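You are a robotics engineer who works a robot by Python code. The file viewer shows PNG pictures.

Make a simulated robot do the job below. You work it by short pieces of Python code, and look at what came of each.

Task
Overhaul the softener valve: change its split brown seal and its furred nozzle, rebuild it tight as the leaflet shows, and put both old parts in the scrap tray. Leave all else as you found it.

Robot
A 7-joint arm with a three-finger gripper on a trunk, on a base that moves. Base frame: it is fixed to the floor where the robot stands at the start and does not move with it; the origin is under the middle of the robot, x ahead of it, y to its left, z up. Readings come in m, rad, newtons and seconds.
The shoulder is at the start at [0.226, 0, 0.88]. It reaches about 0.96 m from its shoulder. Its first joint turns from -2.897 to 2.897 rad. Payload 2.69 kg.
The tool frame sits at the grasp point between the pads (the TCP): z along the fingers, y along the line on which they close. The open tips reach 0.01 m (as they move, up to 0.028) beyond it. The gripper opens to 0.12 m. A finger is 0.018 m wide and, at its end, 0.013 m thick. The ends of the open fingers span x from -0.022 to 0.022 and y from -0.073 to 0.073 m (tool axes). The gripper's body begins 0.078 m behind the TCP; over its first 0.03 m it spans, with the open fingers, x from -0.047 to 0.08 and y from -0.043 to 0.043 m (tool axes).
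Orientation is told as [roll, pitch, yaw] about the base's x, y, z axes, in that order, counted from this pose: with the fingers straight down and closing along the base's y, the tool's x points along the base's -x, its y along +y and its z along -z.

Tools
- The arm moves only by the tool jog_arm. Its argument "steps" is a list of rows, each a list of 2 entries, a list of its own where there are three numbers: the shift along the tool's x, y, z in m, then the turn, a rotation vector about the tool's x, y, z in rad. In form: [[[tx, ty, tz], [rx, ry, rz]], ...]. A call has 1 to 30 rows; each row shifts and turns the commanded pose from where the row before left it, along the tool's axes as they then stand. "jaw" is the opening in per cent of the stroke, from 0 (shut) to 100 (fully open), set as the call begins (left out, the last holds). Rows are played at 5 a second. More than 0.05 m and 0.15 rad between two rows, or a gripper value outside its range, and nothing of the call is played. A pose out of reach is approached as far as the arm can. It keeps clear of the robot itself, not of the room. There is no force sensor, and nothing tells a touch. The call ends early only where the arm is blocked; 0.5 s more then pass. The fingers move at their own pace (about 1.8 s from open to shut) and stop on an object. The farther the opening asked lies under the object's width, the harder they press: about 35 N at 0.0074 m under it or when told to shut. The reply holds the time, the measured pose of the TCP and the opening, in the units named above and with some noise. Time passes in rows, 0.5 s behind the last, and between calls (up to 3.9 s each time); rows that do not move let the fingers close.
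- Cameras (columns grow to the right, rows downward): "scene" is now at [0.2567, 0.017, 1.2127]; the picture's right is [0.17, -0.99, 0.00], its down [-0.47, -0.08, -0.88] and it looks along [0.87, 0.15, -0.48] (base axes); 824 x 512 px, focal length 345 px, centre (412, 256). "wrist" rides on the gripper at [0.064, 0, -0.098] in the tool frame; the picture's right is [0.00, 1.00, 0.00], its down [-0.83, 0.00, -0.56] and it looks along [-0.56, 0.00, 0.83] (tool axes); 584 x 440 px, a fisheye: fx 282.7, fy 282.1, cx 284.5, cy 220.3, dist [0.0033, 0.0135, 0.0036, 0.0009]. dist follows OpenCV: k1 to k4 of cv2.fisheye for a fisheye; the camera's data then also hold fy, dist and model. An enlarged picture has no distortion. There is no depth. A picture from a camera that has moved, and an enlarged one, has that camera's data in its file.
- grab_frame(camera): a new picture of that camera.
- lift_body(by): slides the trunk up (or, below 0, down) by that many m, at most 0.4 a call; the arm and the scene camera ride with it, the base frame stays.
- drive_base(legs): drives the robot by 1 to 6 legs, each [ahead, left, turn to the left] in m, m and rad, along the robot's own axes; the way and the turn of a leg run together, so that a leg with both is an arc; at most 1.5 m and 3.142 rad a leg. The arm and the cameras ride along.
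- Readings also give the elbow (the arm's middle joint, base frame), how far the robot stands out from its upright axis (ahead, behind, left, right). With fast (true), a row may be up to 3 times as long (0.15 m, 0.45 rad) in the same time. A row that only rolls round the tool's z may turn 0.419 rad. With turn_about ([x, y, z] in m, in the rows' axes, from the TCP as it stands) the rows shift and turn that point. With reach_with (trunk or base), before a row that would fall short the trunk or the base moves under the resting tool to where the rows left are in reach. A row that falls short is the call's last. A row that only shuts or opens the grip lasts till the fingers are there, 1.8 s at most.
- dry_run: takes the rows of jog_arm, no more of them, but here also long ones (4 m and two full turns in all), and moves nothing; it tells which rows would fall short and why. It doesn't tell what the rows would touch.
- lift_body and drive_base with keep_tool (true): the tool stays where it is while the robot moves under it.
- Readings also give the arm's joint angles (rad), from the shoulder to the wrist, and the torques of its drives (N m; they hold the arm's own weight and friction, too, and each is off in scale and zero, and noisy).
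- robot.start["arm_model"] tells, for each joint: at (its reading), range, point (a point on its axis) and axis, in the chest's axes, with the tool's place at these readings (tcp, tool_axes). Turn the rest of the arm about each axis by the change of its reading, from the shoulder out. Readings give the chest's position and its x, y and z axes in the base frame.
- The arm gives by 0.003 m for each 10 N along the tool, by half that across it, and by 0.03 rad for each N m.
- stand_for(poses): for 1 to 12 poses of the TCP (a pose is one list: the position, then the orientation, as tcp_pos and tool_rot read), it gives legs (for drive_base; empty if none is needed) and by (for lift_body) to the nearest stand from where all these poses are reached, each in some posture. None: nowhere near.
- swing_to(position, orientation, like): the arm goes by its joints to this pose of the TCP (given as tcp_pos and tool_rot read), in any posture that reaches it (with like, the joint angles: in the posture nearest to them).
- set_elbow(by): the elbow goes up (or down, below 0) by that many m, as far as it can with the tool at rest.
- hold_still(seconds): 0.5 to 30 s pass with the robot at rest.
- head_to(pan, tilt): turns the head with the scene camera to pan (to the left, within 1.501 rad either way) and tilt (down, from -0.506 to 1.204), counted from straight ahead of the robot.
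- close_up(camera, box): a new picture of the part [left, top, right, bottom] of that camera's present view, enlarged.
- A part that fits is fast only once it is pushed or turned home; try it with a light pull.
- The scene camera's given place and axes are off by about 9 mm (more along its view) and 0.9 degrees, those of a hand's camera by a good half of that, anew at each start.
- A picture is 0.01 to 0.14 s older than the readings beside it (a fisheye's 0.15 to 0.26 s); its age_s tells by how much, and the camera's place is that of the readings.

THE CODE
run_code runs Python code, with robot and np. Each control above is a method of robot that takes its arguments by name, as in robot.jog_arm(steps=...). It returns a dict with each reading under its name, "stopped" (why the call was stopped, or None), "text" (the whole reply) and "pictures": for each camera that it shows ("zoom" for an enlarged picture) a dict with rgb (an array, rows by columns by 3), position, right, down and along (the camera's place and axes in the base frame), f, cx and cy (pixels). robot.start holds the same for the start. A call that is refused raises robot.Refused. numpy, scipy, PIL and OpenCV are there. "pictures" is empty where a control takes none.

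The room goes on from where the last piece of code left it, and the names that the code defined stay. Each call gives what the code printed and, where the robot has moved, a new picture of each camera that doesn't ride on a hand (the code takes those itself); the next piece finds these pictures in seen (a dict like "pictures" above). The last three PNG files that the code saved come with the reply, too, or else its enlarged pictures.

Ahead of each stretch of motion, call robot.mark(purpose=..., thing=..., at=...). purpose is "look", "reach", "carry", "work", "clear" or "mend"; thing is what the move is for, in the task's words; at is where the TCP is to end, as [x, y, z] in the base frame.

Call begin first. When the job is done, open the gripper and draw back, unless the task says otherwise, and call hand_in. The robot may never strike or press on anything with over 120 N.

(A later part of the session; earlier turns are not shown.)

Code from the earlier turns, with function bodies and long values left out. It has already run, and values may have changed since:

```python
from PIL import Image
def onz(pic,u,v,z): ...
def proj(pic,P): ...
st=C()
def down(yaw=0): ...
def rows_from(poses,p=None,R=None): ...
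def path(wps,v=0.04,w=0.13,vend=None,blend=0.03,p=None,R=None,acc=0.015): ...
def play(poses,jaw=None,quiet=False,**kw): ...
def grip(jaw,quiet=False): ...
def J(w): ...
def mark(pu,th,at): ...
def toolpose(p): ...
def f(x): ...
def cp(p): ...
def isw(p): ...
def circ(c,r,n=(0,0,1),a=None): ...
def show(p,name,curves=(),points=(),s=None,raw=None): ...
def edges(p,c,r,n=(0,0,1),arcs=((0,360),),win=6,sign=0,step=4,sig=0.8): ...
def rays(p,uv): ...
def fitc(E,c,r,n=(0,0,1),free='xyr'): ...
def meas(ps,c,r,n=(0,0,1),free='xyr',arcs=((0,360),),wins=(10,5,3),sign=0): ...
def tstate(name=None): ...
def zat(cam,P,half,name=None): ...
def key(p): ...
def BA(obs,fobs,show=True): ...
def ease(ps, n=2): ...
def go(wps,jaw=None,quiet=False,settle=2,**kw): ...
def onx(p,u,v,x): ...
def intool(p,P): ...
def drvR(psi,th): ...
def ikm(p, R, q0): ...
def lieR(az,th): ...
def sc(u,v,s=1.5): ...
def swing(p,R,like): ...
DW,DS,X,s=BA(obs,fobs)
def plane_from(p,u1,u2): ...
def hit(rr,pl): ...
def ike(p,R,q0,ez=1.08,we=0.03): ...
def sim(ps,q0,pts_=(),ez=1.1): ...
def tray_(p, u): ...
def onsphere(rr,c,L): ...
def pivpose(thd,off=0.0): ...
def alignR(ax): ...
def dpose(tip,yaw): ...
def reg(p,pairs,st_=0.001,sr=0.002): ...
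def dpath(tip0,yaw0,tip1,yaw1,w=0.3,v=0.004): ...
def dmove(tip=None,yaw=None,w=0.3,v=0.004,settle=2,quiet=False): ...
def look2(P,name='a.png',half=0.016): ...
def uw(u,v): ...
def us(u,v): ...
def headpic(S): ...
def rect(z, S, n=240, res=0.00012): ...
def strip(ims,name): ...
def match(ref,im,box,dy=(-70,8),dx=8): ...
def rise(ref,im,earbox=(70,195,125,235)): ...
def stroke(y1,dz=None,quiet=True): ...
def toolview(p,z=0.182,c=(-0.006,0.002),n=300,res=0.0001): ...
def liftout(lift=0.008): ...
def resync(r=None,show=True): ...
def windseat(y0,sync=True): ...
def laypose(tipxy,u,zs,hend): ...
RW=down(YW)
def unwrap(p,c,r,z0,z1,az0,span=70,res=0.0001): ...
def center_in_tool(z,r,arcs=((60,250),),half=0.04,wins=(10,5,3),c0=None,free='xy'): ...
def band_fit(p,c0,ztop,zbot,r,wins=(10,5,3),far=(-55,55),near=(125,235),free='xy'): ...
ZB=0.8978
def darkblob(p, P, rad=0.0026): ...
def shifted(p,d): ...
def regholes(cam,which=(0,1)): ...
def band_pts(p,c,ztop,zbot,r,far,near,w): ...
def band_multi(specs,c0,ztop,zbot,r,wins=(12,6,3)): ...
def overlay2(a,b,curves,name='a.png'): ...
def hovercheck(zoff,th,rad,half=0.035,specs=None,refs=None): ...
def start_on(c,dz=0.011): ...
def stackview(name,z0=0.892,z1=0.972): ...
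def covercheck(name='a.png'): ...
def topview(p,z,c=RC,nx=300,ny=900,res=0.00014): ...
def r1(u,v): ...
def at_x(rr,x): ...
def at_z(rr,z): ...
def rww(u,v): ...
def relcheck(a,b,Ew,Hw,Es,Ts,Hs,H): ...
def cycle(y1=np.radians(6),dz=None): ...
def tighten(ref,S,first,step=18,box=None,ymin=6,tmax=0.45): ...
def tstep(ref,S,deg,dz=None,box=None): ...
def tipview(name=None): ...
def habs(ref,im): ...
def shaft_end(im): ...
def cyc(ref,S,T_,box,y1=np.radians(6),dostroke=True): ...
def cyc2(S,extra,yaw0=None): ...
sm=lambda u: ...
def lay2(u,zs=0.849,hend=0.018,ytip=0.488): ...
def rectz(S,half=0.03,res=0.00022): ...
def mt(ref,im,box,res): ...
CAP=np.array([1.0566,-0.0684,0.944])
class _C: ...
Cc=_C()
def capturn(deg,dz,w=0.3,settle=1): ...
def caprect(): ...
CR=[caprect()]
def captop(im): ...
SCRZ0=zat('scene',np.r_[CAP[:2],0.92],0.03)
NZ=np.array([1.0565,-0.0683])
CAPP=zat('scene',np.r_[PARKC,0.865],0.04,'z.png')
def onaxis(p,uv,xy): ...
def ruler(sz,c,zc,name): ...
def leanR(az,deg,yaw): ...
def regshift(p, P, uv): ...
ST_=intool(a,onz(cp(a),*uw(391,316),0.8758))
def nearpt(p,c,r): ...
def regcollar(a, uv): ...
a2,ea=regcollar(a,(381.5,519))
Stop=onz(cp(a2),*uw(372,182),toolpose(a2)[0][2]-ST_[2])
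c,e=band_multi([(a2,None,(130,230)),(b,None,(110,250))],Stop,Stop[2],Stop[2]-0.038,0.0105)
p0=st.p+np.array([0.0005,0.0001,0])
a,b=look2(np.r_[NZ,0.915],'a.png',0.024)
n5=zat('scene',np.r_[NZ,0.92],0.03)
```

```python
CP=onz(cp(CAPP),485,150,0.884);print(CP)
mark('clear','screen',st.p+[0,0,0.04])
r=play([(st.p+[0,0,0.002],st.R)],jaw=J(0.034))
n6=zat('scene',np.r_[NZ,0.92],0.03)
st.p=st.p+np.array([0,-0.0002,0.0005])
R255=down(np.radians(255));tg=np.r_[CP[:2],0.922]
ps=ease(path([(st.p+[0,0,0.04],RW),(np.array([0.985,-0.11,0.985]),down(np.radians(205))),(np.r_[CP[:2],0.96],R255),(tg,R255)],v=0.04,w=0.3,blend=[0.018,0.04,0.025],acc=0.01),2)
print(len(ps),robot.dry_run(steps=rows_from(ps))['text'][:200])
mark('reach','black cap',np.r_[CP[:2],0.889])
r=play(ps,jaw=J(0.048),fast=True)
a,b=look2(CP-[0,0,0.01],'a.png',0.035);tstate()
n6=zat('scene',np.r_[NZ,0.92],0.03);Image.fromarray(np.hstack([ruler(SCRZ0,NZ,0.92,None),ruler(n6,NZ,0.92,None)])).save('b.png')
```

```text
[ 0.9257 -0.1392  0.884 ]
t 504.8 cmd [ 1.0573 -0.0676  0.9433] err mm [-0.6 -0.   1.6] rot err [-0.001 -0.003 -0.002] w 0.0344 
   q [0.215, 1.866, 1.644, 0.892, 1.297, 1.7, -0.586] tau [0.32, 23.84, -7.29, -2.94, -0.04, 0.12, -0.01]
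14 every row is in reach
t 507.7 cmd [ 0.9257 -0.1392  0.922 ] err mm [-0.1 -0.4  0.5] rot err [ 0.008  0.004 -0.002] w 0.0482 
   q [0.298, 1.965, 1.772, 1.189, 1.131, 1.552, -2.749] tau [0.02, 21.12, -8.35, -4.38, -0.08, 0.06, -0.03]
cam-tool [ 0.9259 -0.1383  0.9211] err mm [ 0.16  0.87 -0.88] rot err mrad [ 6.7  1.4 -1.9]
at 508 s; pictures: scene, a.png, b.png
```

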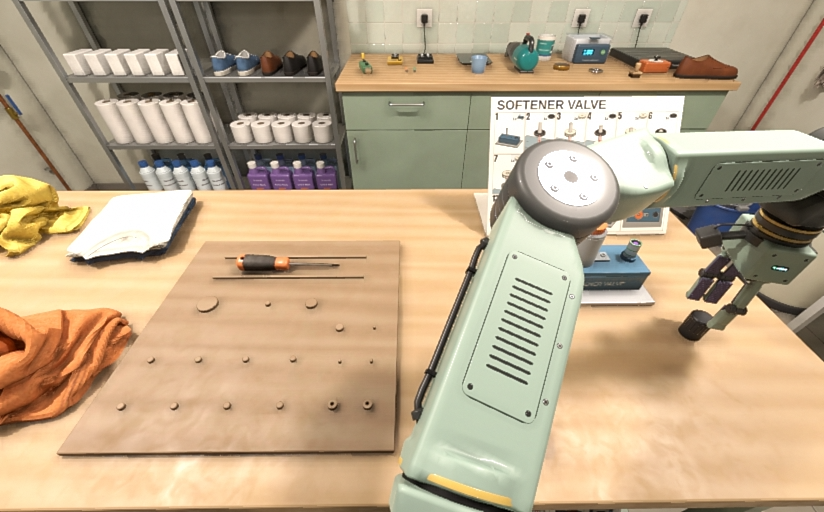

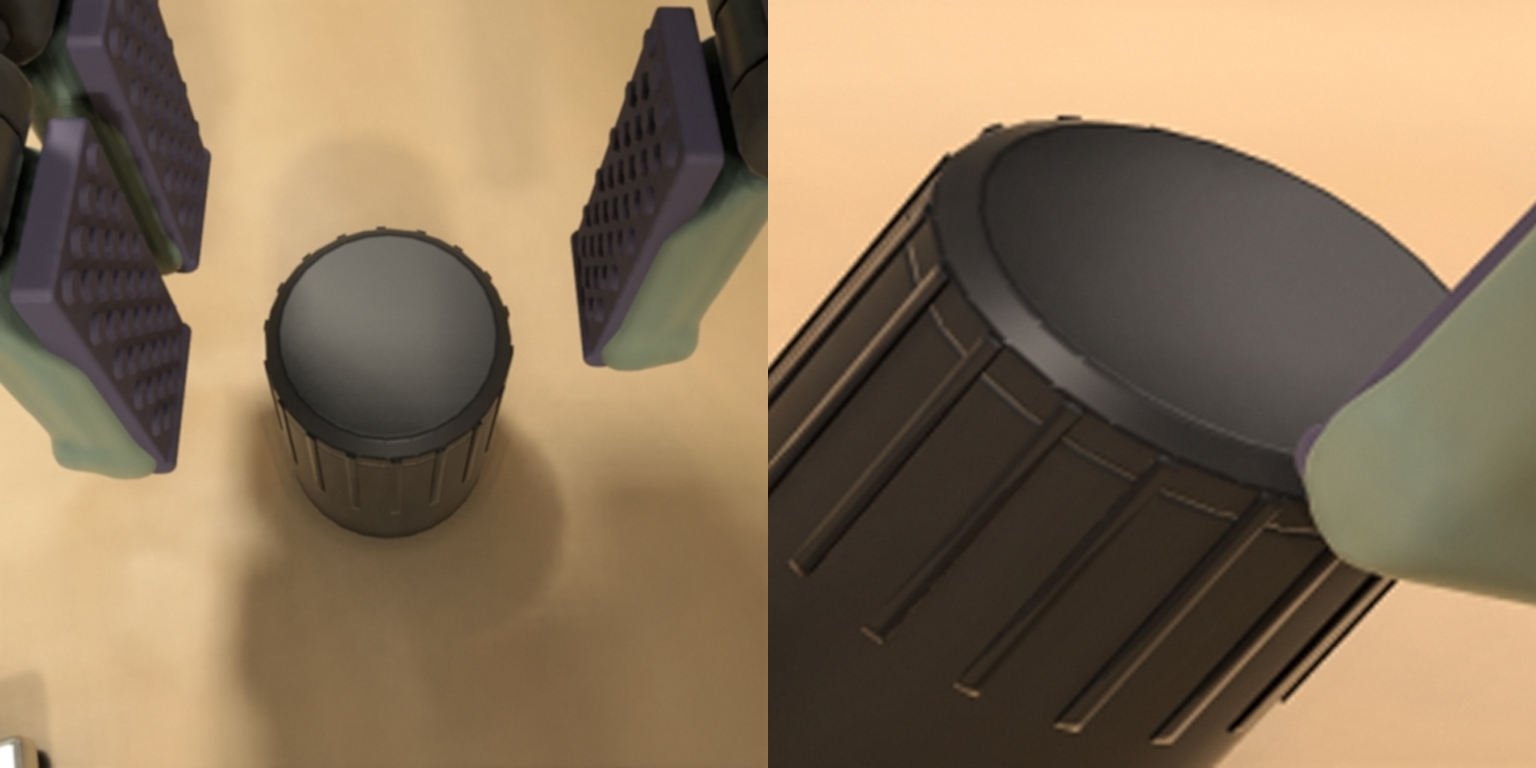

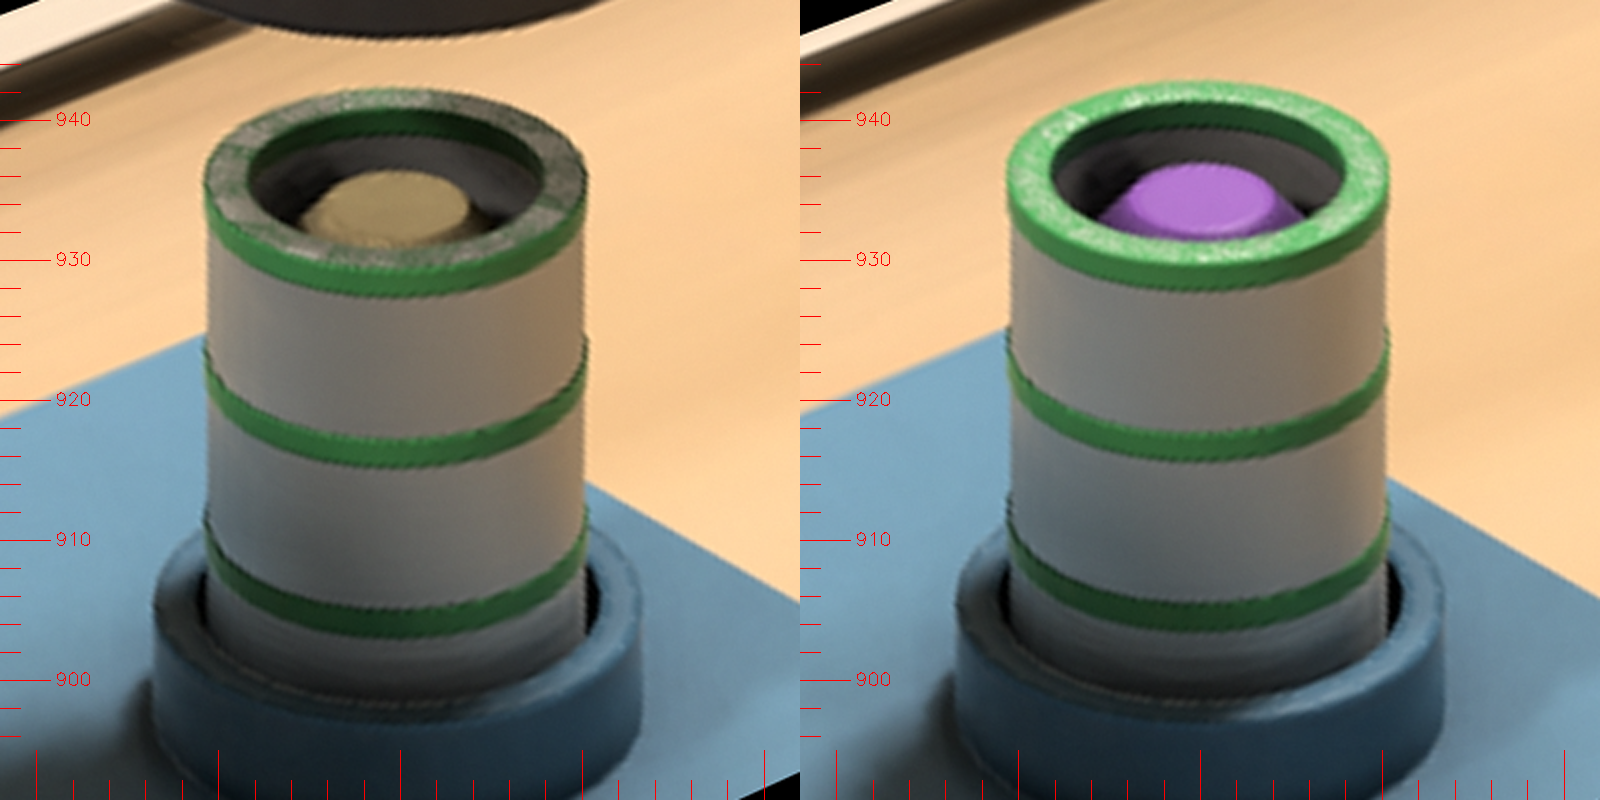

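```python
ct=intool(a,onz(cp(a),*uw(388,337),0.884));print(ct)
d=st.R@np.array([ct[0],ct[1]-0.0002,0]);print(d)
st.p=np.r_[CP[:2]-d[:2],0.884+ct[2]];print(st.p)
tg=np.r_[CP[:2],0.889]
go([tg+[0,0,0.02],tg],v=0.012,blend=0.006,settle=1,jaw=J(0.044))
r=grip(J(0.026))
a,b=look2(CP-[0,0,0.01],'a.png',0.035);tstate()
```

```text
[ 0.0011 -0.0001  0.0371]
[0.     0.0012 0.    ]
[ 0.9257 -0.1404  0.9211]
t 508.7 cmd [ 0.9257 -0.1392  0.889 ] err mm [0.4 1.  1.9] rot err [ 0.008  0.004 -0.002] w 0.0447 
   q [0.29, 1.929, 1.796, 1.227, 1.155, 1.501, -2.766] tau [0.33, 21.91, -8.43, -3.95, 0.03, 0.11, 0.03]
t 509.9 cmd [ 0.9257 -0.1392  0.889 ] err mm [0.4 1.  2.1] rot err [ 0.008  0.002 -0.002] w 0.0329 
   q [0.29, 1.93, 1.796, 1.229, 1.155, 1.501, -2.766] tau [0.23, 21.29, -8.48, -3.72, -0.06, 0.07, -0.01]
cam-tool [ 0.9261 -0.1377  0.8903] err mm [0.33 1.56 1.29] rot err mrad [ 8.6  1.  -1.5]
at 510 s; pictures: scene, a.png
```

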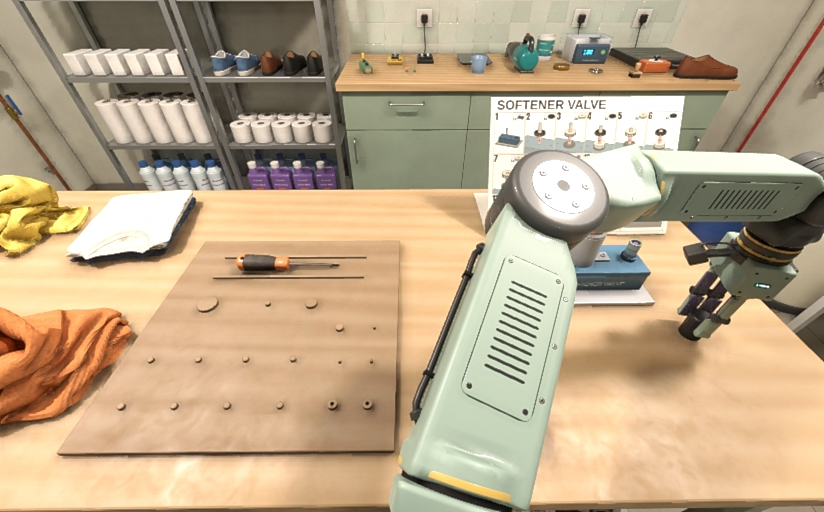

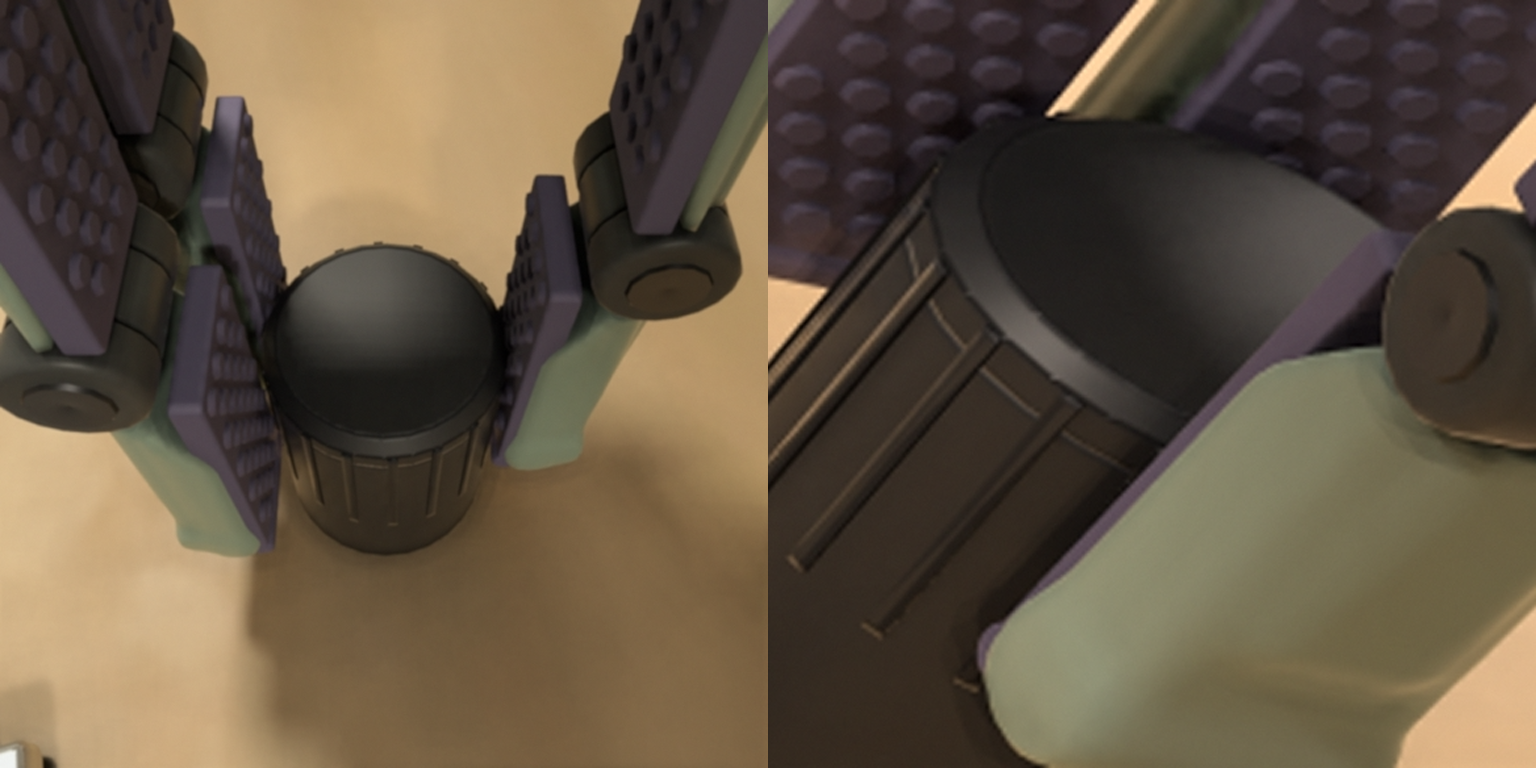

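```python
CT_=intool(a,onz(cp(a),*uw(386,340),0.884));print(CT_)
st.p=st.p+np.array([0.0002,0.0008,0.0012])
R280=down(np.radians(280))
tg=np.r_[NZ,0.9405+0.046]-R280@CT_;print(tg)
ps=ease(path([(st.p+[0,0,0.08],R255),(np.array([0.99,-0.105,1.012]),down(np.radians(268))),(tg+[0,0,0.018],R280),(tg,R280)],v=0.04,blend=[0.04,0.04,0.013],acc=0.01),2)
print(len(ps),robot.dry_run(steps=rows_from(ps))['text'][:200])
mark('carry','black cap',np.r_[NZ,0.956])
r=play(ps)
a,b=look2(np.r_[NZ,0.93],'a.png',0.035);tstate()
```

```text
[-0.0002  0.      0.0063]
[ 1.0564 -0.0681  0.9928]
12 every row is in reach
t 512.4 cmd [ 1.0564 -0.0681  0.9928] err mm [-1.2  1.6 -0.4] rot err [ 0.004  0.004 -0.009] w 0.0329 
   q [0.283, 1.993, 1.815, 0.768, 1.107, 1.719, -2.768] tau [-0.03, 24.17, -6.1, -4.27, -0.13, 0.11, -0.02]
cam-tool [ 1.0566 -0.0678  0.9935] err mm [0.15 0.37 0.67] rot err mrad [ 3.7  1.  -8.7]
at 512 s; pictures: scene, a.png
```

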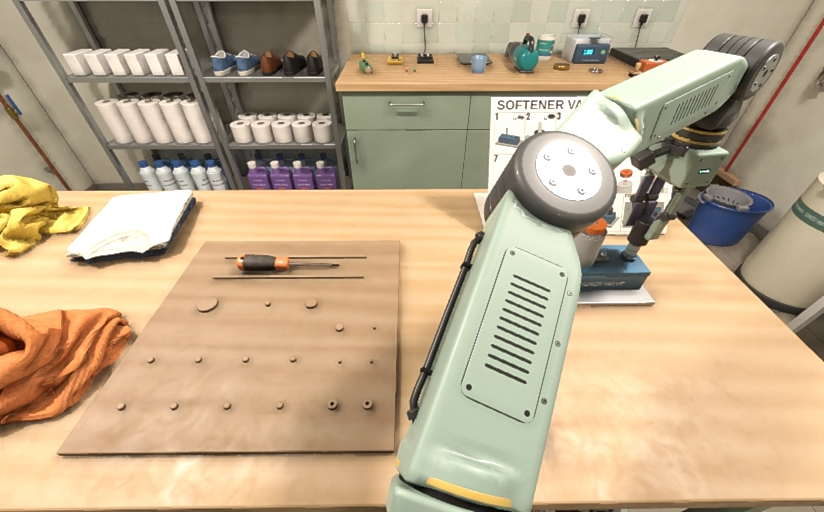

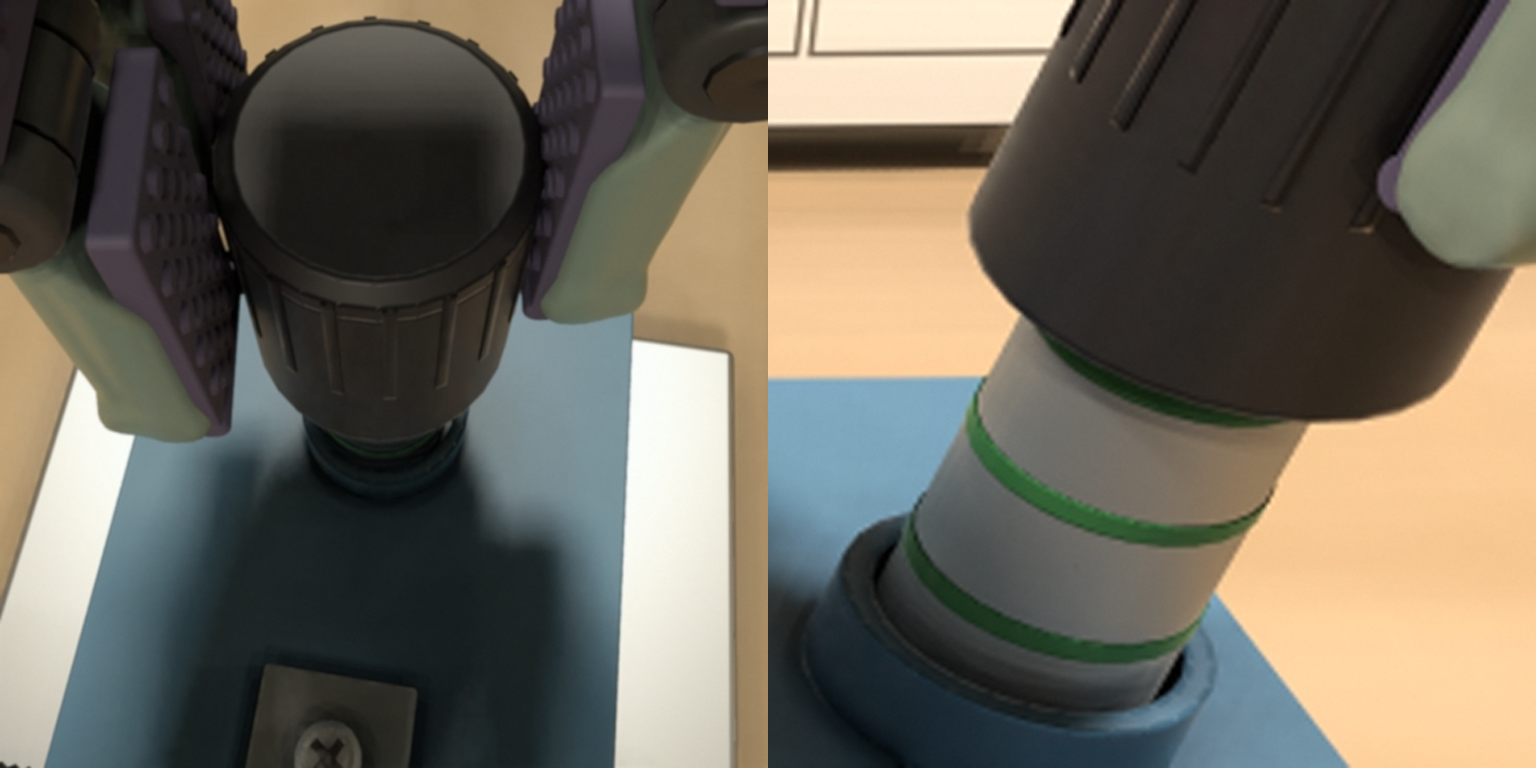

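```python
r=go([st.p-[0,0,0.0315]],v=0.008,settle=2)
a,b=look2(np.r_[NZ,0.91],'a.png',0.03);tstate()
c1=caprect();Image.fromarray(np.hstack([CR[0],CR[-2],c1])).resize((1620,540),Image.LANCZOS).save('b.png')
n7=zat('scene',np.r_[NZ,0.92],0.03);ruler(n7,NZ,0.915,'c.png');
```

```text
t 514.0 cmd [ 1.0564 -0.0681  0.9613] err mm [-1.8  0.5  1.7] rot err [ 0.005 -0.    -0.002] w 0.0329 
   q [0.246, 1.967, 1.82, 0.853, 1.114, 1.658, -2.813] tau [-0.14, 24.29, -6.76, -3.95, -0.07, 0.04, -0.03]
cam-tool [ 1.0559 -0.0676  0.962 ] err mm [-0.57  0.55  0.75] rot err mrad [ 5.7  0.7 -1.5]
at 514 s; pictures: scene, a.png, b.png, c.png
```

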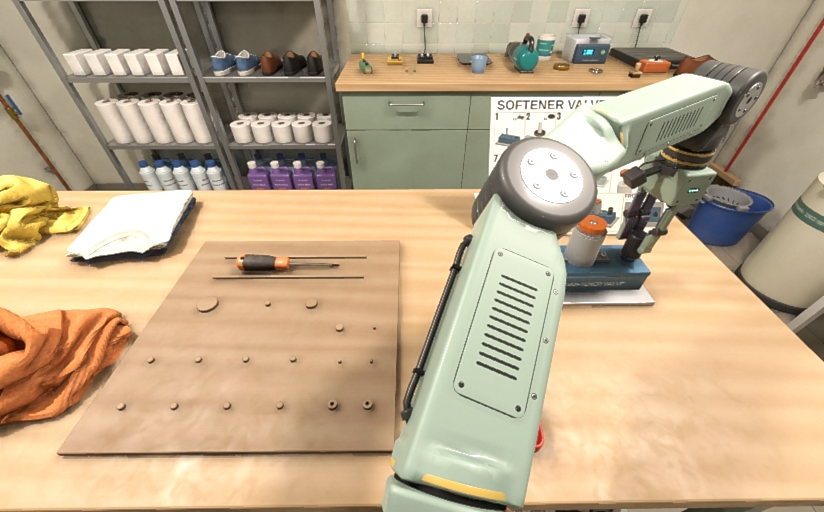

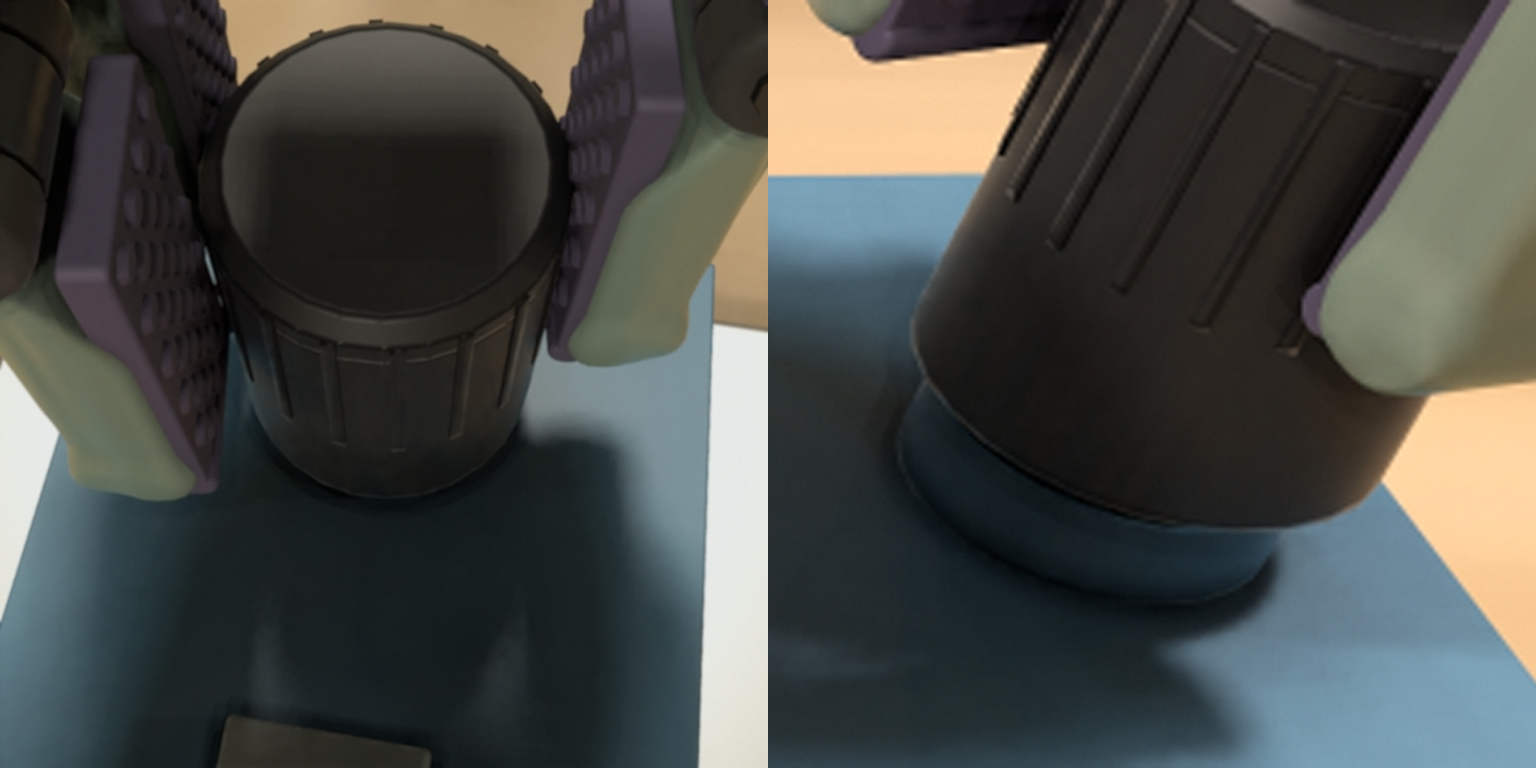

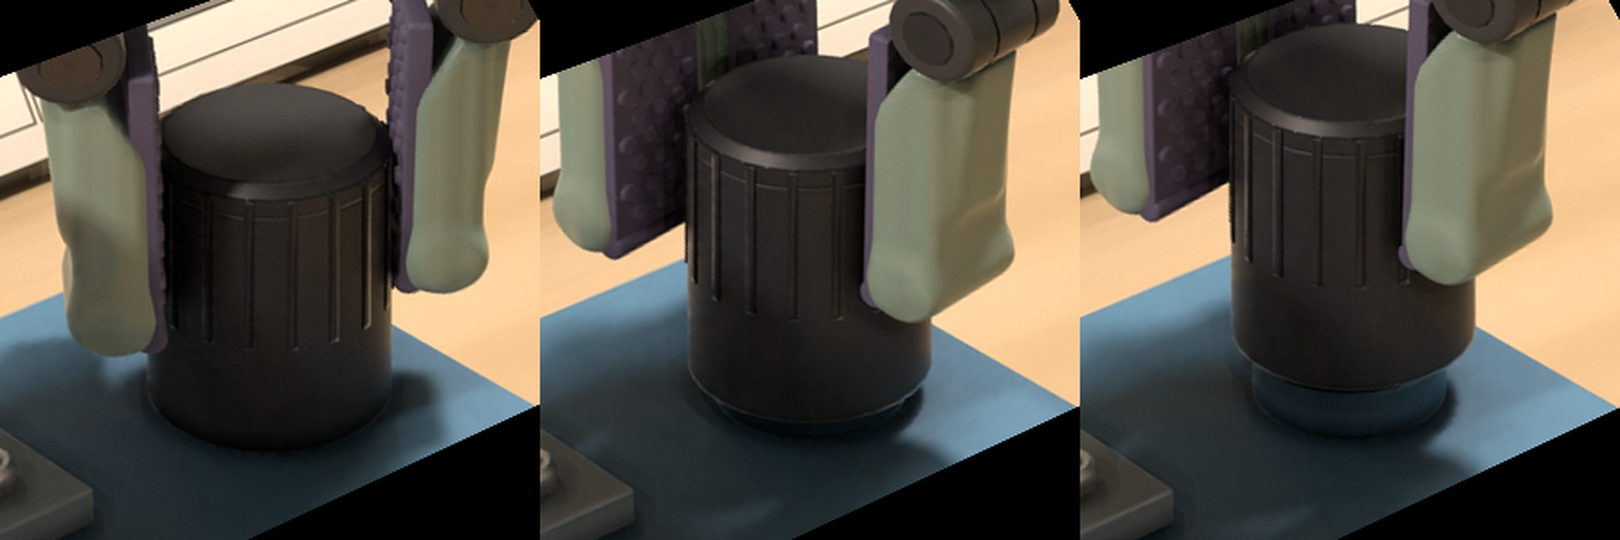

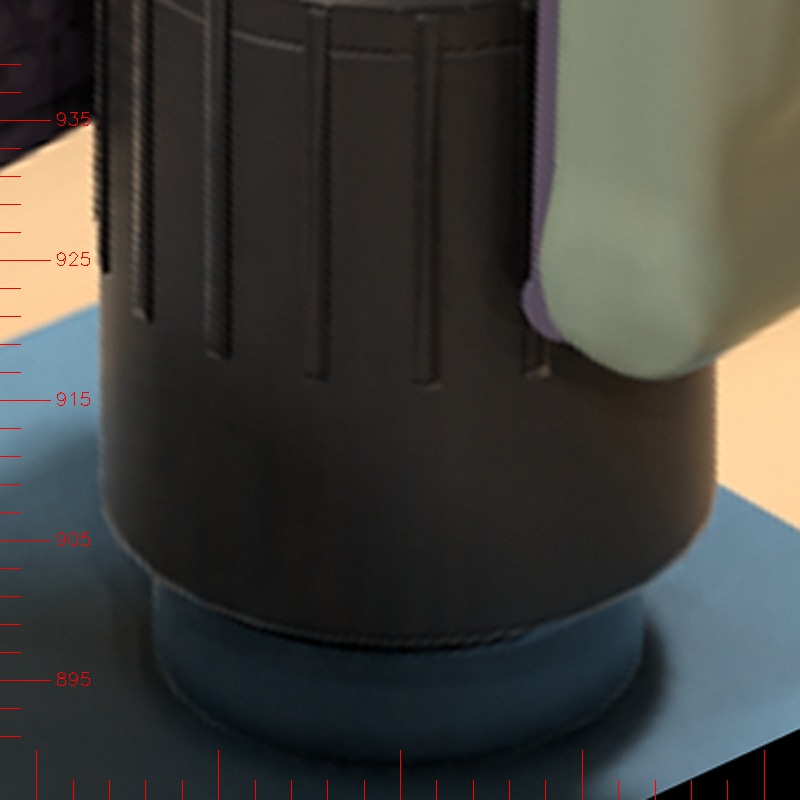

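```python
print(np.round(proj(cp(a),np.array([X['earRB'],X['earRF']])),1),np.round([uw(228,717),uw(431,749)],1))
a2,e1=regshift(a,X['earRB'],uw(228,717));a3,e2=regshift(a,X['earRF'],uw(431,749));print(e1,e2)
a4=dict(a);a4['position']=list(np.array(a['position'])+(e1+e2)/2)
zt=toolpose(a4)[0][2]-CT_[2]
Ct=onz(cp(a4),*uw(386,172),zt);print((Ct[:2]-NZ)*1e3,zt)
c,e=band_multi([(a4,None,(135,225)),(b,None,(110,250))],Ct,zt,zt-0.046,0.0168,wins=(6,3));print((c[:2]-NZ)*1e3,c[2],e)
overlay2(a4,b,[circ(c,0.015),circ(c-[0,0,0.046],0.0168),circ(np.r_[NZ,ZB],0.0135)])
```

```text
[[411.4  37.3]
 [258.6   7.6]] [[409.7  37.9]
 [255.4  13.6]]
[0.0002 0.0001 0.    ] [ 0.0003  0.0008 -0.0001]
[-0.1883  1.3251] 0.955712470799848
[-2.1901  1.7543] 0.9569520093959878 0.11084796237299799
at 514 s; pictures: a.png
```

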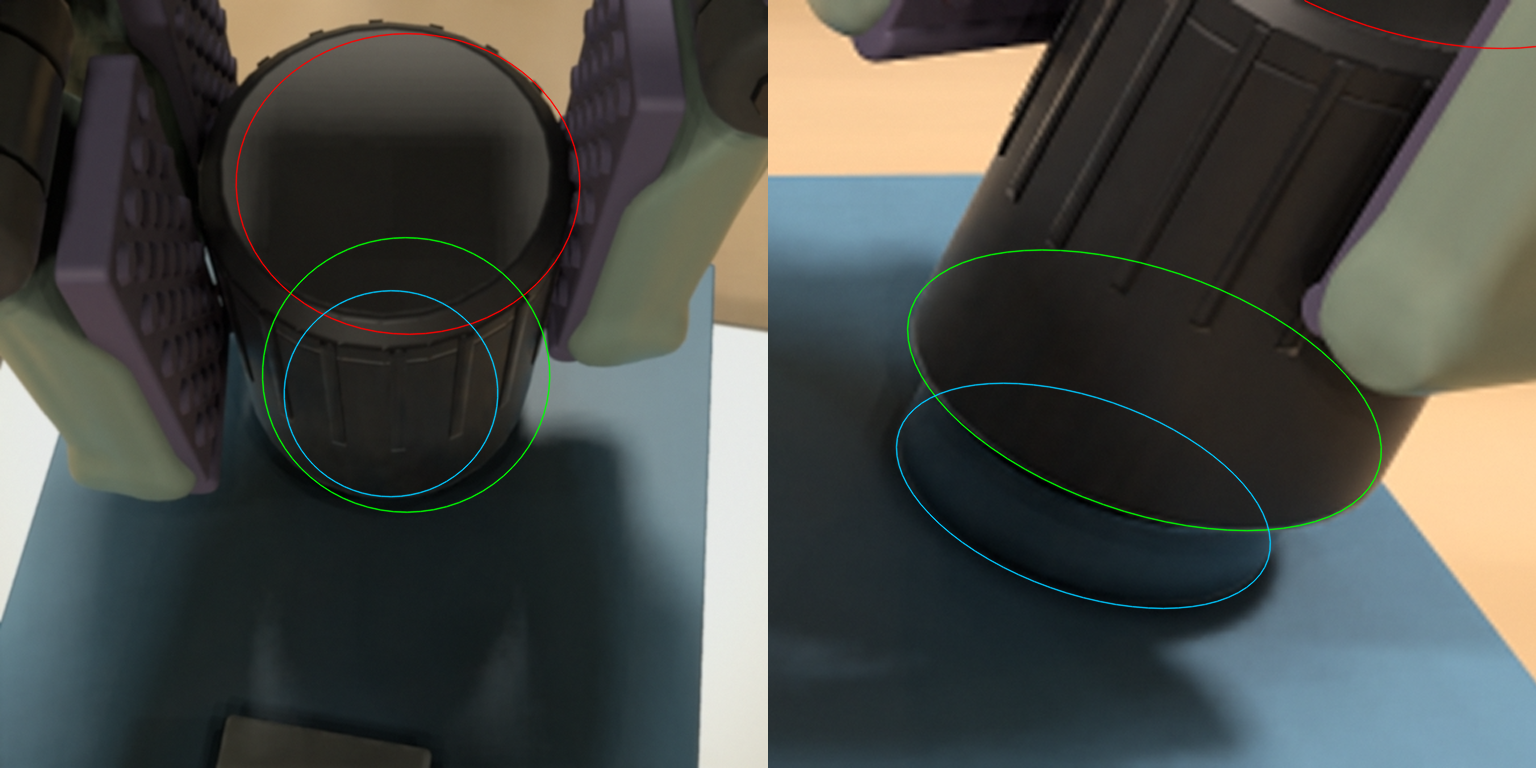

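```python
p0=st.p+np.array([0.0003,0.0005,0])
r=go([p0-[0,0,0.001],p0-[0,0,0.0065]],v=0.002,blend=0.0006,settle=1)
tstate()
c2=caprect();Image.fromarray(np.hstack([CR[-2],c1,c2])).resize((1620,540),Image.LANCZOS).save('b.png')
n7=zat('scene',np.r_[NZ,0.92],0.03);ruler(n7,NZ,0.915,'c.png');
```

```text
t 515.2 cmd [ 1.0567 -0.0676  0.9548] err mm [-1.7 -0.2  1.2] rot err [ 0.005 -0.002 -0.002] w 0.0329 
   q [0.241, 1.962, 1.822, 0.864, 1.117, 1.649, -2.815] tau [-0.5, 21.85, -5.15, -3.39, 0.16, 0.4, -0.21]
cam-tool [ 1.0552 -0.0664  0.9571] err mm [-1.56  1.25  2.36] rot err mrad [ 5.7 -0.3 -1.3]
at 515 s; pictures: scene, b.png, c.png
```

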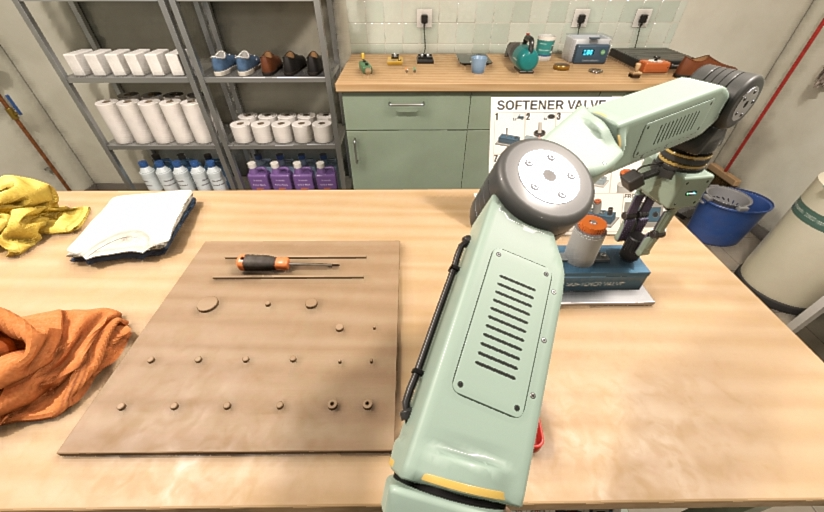

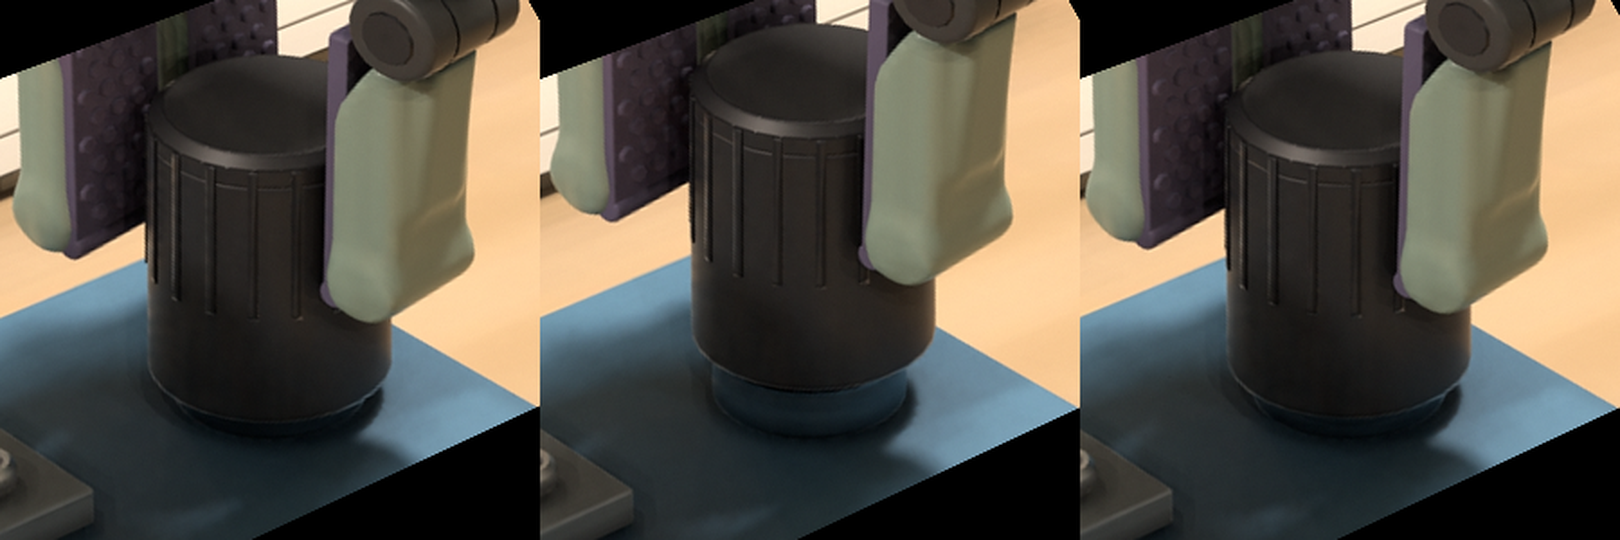

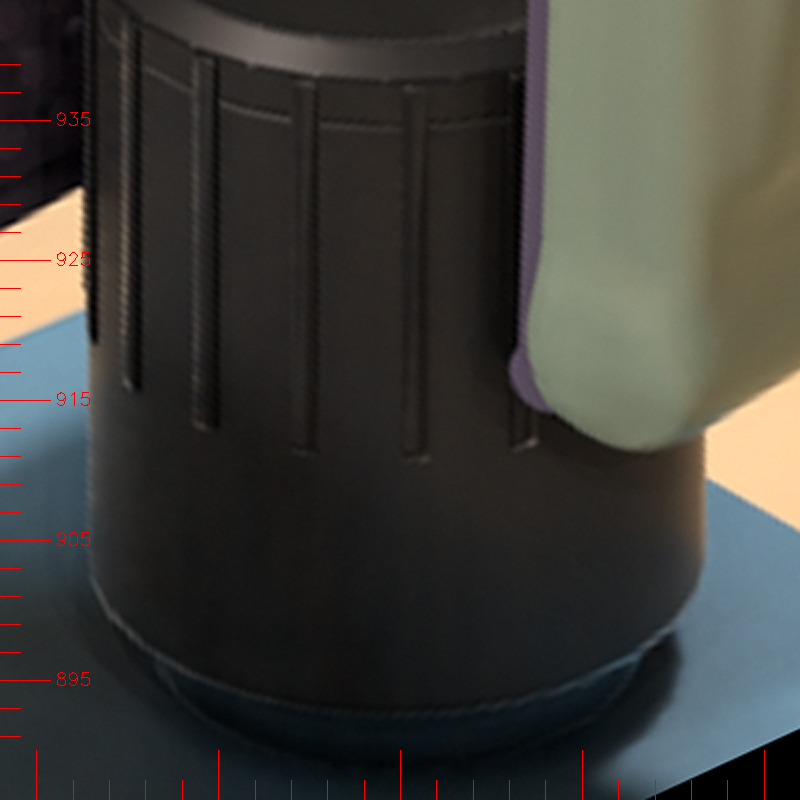

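```python
Cc.yaw=np.radians(280);Cc.z=st.p[2];Cc.xy=st.p[:2].copy()
mark('work','black cap',st.p-[0,0,0.006])
r=capturn(-315,-0.00175,w=0.36);CT=[c2,caprect()];tstate()
Image.fromarray(np.hstack([CR[0],CT[0],CT[-1]])).resize((1620,540),Image.LANCZOS).save('b.png')
```

```text
t 519.0 cmd [ 1.0567 -0.0676  0.953 ] err mm [-1.5  0.9  1. ] rot err [ 0.001  0.002 -0.006] w 0.0329 
   q [0.227, 1.819, 1.511, 0.864, 1.415, 1.78, 2.641] tau [-1.02, 22.95, -6.66, -2.03, 0.59, -0.23, 0.01]
cam-tool [ 1.055  -0.0674  0.9558] err mm [-1.7   0.21  2.79] rot err mrad [ 3.6  4.7 -3. ]
at 519 s; pictures: scene, b.png
```

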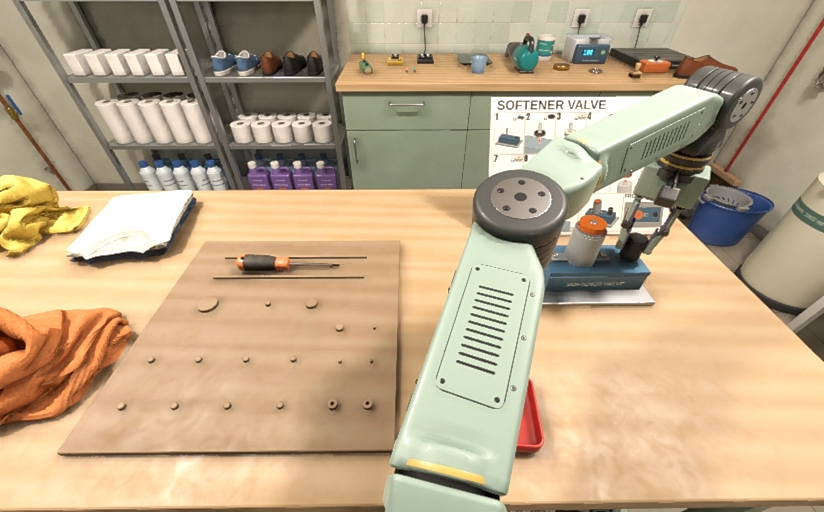

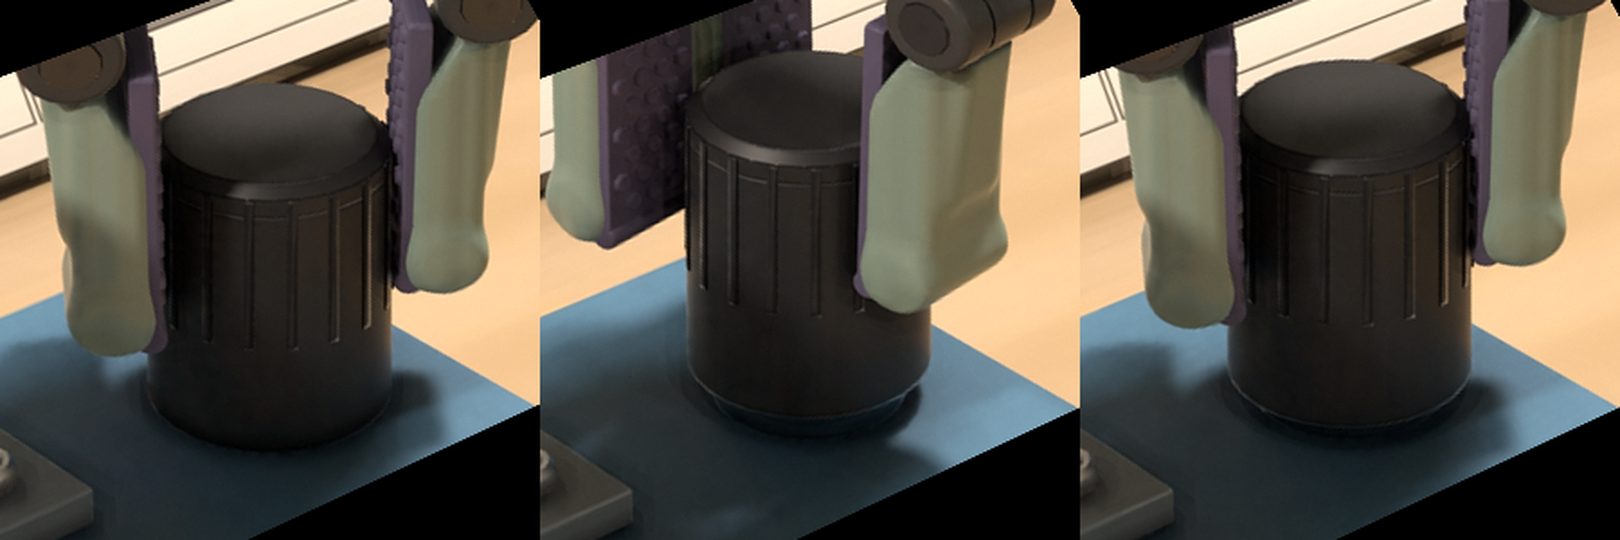

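```python
def capfar(im):
    g=im.astype(float)[10:70,140:160].sum(2).mean(1);d=np.diff(g);i=int(d.argmin());w_=-np.minimum(d[i-2:i+3],0);return 10+(np.arange(i-2,i+3)*w_).sum()/w_.sum()
print(capfar(CR[0]),capfar(CT[-1]))
Cc.xy=Cc.xy+[-0.0004,0]
for k in range(2):
    grip(J(0.043),quiet=True)
    r=capturn(315,-0.001 if k==0 else 0,w=0.43,settle=0)
    r=grip(J(0.026))
    r=capturn(-315,-0.00175,w=0.36);CT.append(caprect());print('up mm',(capfar(CR[0])-capfar(CT[-1]))*0.325)
    if abs(r['joint torques'][6])>0.3: break
Image.fromarray(np.hstack([CR[0],CT[-2],CT[-1]])).resize((1620,540),Image.LANCZOS).save('b.png')
```

```text
35.53094531581179 32.23945244662376
t 522.8 cmd [ 1.0563 -0.0676  0.952 ] err mm [-0.8  0.3  0.3] rot err [-0.     0.001 -0.005] w 0.0426 
   q [0.229, 1.943, 1.784, 0.881, 1.152, 1.651, -2.829] tau [0.12, 23.44, -6.98, -4.28, 0.01, 0.07, -0.04]
t 523.8 cmd [ 1.0563 -0.0676  0.952 ] err mm [-0.1  1.3 -0.2] rot err [ 0.    -0.001 -0.005] w 0.0324 
   q [0.229, 1.944, 1.784, 0.881, 1.154, 1.649, -2.829] tau [0.98, 23.25, -7.23, -3.77, -0.21, 0.02, -0.04]
t 527.6 cmd [ 1.0563 -0.0676  0.9503] err mm [-1.6  0.4  0.7] rot err [ 0.006  0.    -0.003] w 0.0324 
   q [0.22, 1.81, 1.503, 0.881, 1.428, 1.777, 2.632] tau [-0.36, 23.26, -7.41, -0.87, 0.07, 0.25, -0.04]
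up mm -0.40075516830486396
t 531.4 cmd [ 1.0563 -0.0676  0.9503] err mm [-0.6 -0.3  0. ] rot err [ 0.009 -0.004 -0.006] w 0.0423 
   q [0.232, 1.932, 1.772, 0.876, 1.173, 1.66, -2.829] tau [0.1, 23.82, -7.21, -3.25, -0.03, 0.08, 0.0]
t 532.4 cmd [ 1.0563 -0.0676  0.9503] err mm [-0.5 -0.2  0. ] rot err [ 0.009 -0.004 -0.006] w 0.0324 
   q [0.23, 1.932, 1.772, 0.878, 1.173, 1.66, -2.831] tau [0.66, 23.87, -6.89, -3.59, -0.02, 0.1, -0.04]
t 536.4 cmd [ 1.0563 -0.0676  0.9485] err mm [-1.  -0.7 -0.4] rot err [ 0.004 -0.001 -0.015] w 0.0324 
   q [0.22, 1.805, 1.501, 0.88, 1.433, 1.777, 2.644] tau [-2.69, 24.84, -7.36, -3.18, 0.88, 0.36, 0.01]
up mm 0.34541497352317146
at 536 s; pictures: scene, b.png
```

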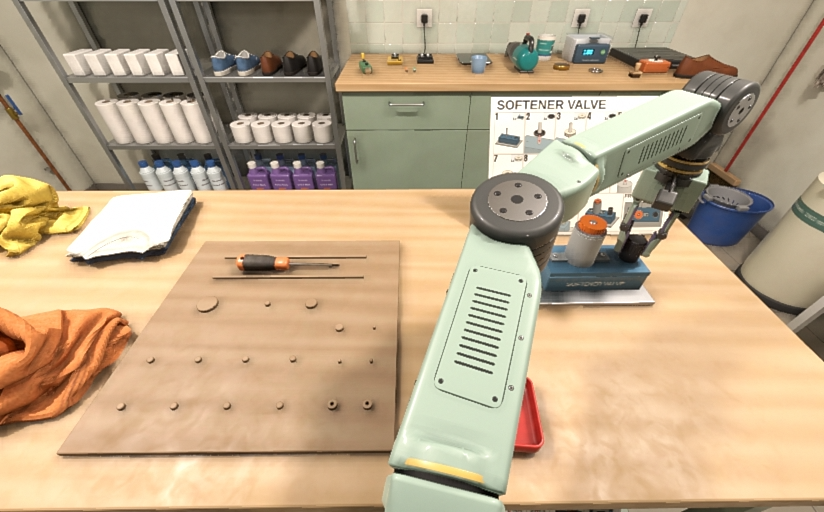

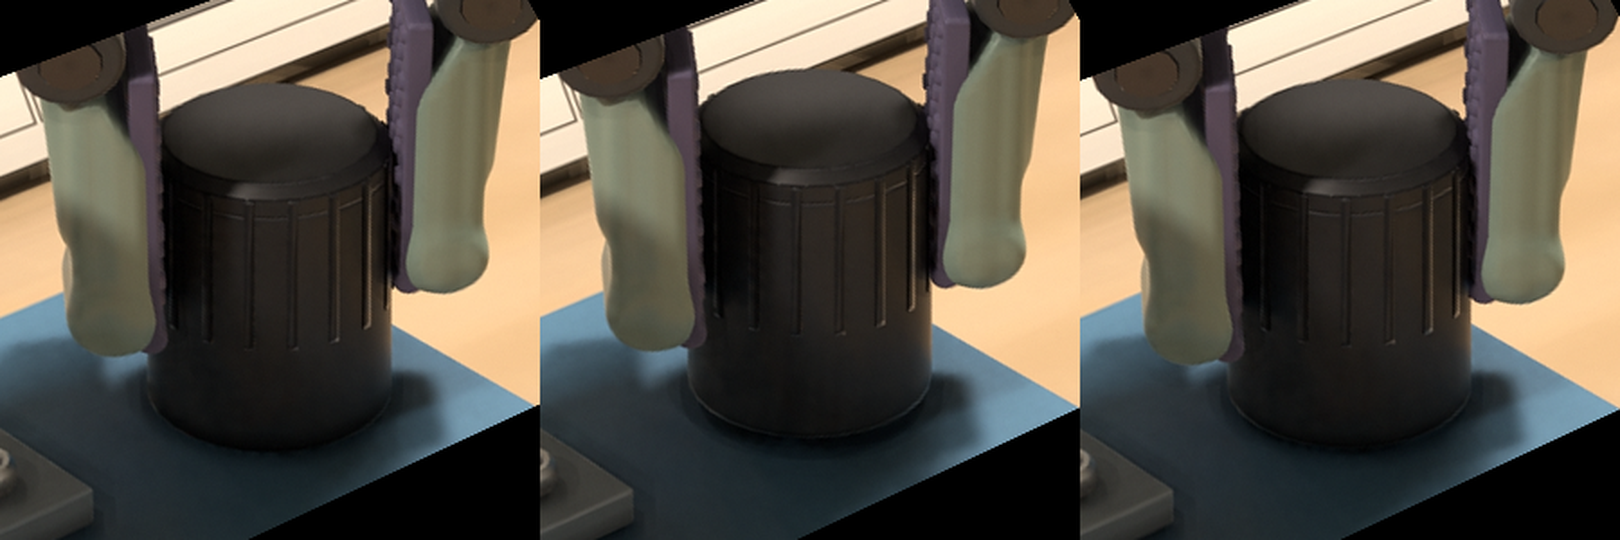

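```python
grip(J(0.043),quiet=True)
Cc.xy=Cc.xy+[-0.0004,0]
r=capturn(255,-0.0003,w=0.43,settle=0)
r=grip(J(0.025))
wv=[zat('wrist',CAP,0.03)]
tot=0
for dg in (95,20,15,15,15,15):
    r=capturn(-dg,-dg/360*0.002,w=0.36,settle=0);tot+=dg;print('   turned',tot)
    if r['joint torques'][6]>0.45: break
wv.append(zat('wrist',CAP,0.03));CT.append(caprect())
Image.fromarray(np.hstack([CR[0],CT[-2],CT[-1]])).resize((1620,540),Image.LANCZOS).save('b.png')
Image.fromarray(np.hstack([q['rgb'][::-1,::-1] for q in wv[-2:]])).save('a.png')
```

```text
t 540.0 cmd [ 1.0559 -0.0676  0.9482] err mm [-0.6  0.9  0.6] rot err [ 0.005  0.004 -0.008] w 0.0422 
   q [0.223, 1.894, 1.691, 0.88, 1.246, 1.693, -1.792] tau [-0.15, 23.16, -7.29, -2.8, -0.01, -0.01, -0.02]
t 541.2 cmd [ 1.0559 -0.0676  0.9482] err mm [-0.1  0.4  0.5] rot err [ 0.005  0.004 -0.006] w 0.0327 
   q [0.227, 1.894, 1.693, 0.874, 1.246, 1.693, -1.791] tau [0.58, 23.37, -7.02, -3.28, -0.18, 0.33, -0.05]
t 542.8 cmd [ 1.0559 -0.0676  0.9477] err mm [ 0.1  0.3 -0.4] rot err [ 0.001 -0.005 -0.004] w 0.0327 
   q [0.213, 1.852, 1.599, 0.894, 1.339, 1.723, -0.155] tau [-0.46, 23.25, -6.93, -1.76, -0.42, 1.38, 0.01]
   turned 95
t 543.3 cmd [ 1.0559 -0.0676  0.9476] err mm [ 0.2  0.2 -0.4] rot err [ 0.001 -0.005 -0.001] w 0.0327 
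   q [0.213, 1.845, 1.583, 0.892, 1.354, 1.73, 0.188] tau [0.47, 22.94, -7.79, -1.5, -0.66, 0.61, 0.09]
   turned 115
t 544.1 cmd [ 1.0559 -0.0676  0.9475] err mm [ 0.3  0.1 -0.4] rot err [ 0.004 -0.007 -0.001] w 0.0327 
   q [0.215, 1.84, 1.573, 0.89, 1.367, 1.737, 0.449] tau [-0.93, 22.62, -7.38, -0.92, -0.47, 1.28, 0.27]
   turned 130
t 544.7 cmd [ 1.0559 -0.0676  0.9474] err mm [ 0.5  0.  -0.3] rot err [ 0.005 -0.013  0.01 ] w 0.0327 
   q [0.216, 1.836, 1.566, 0.894, 1.381, 1.74, 0.696] tau [1.34, 23.41, -6.96, -1.48, -0.69, 0.93, 0.46]
   turned 145
at 545 s; pictures: scene, b.png, a.png
```

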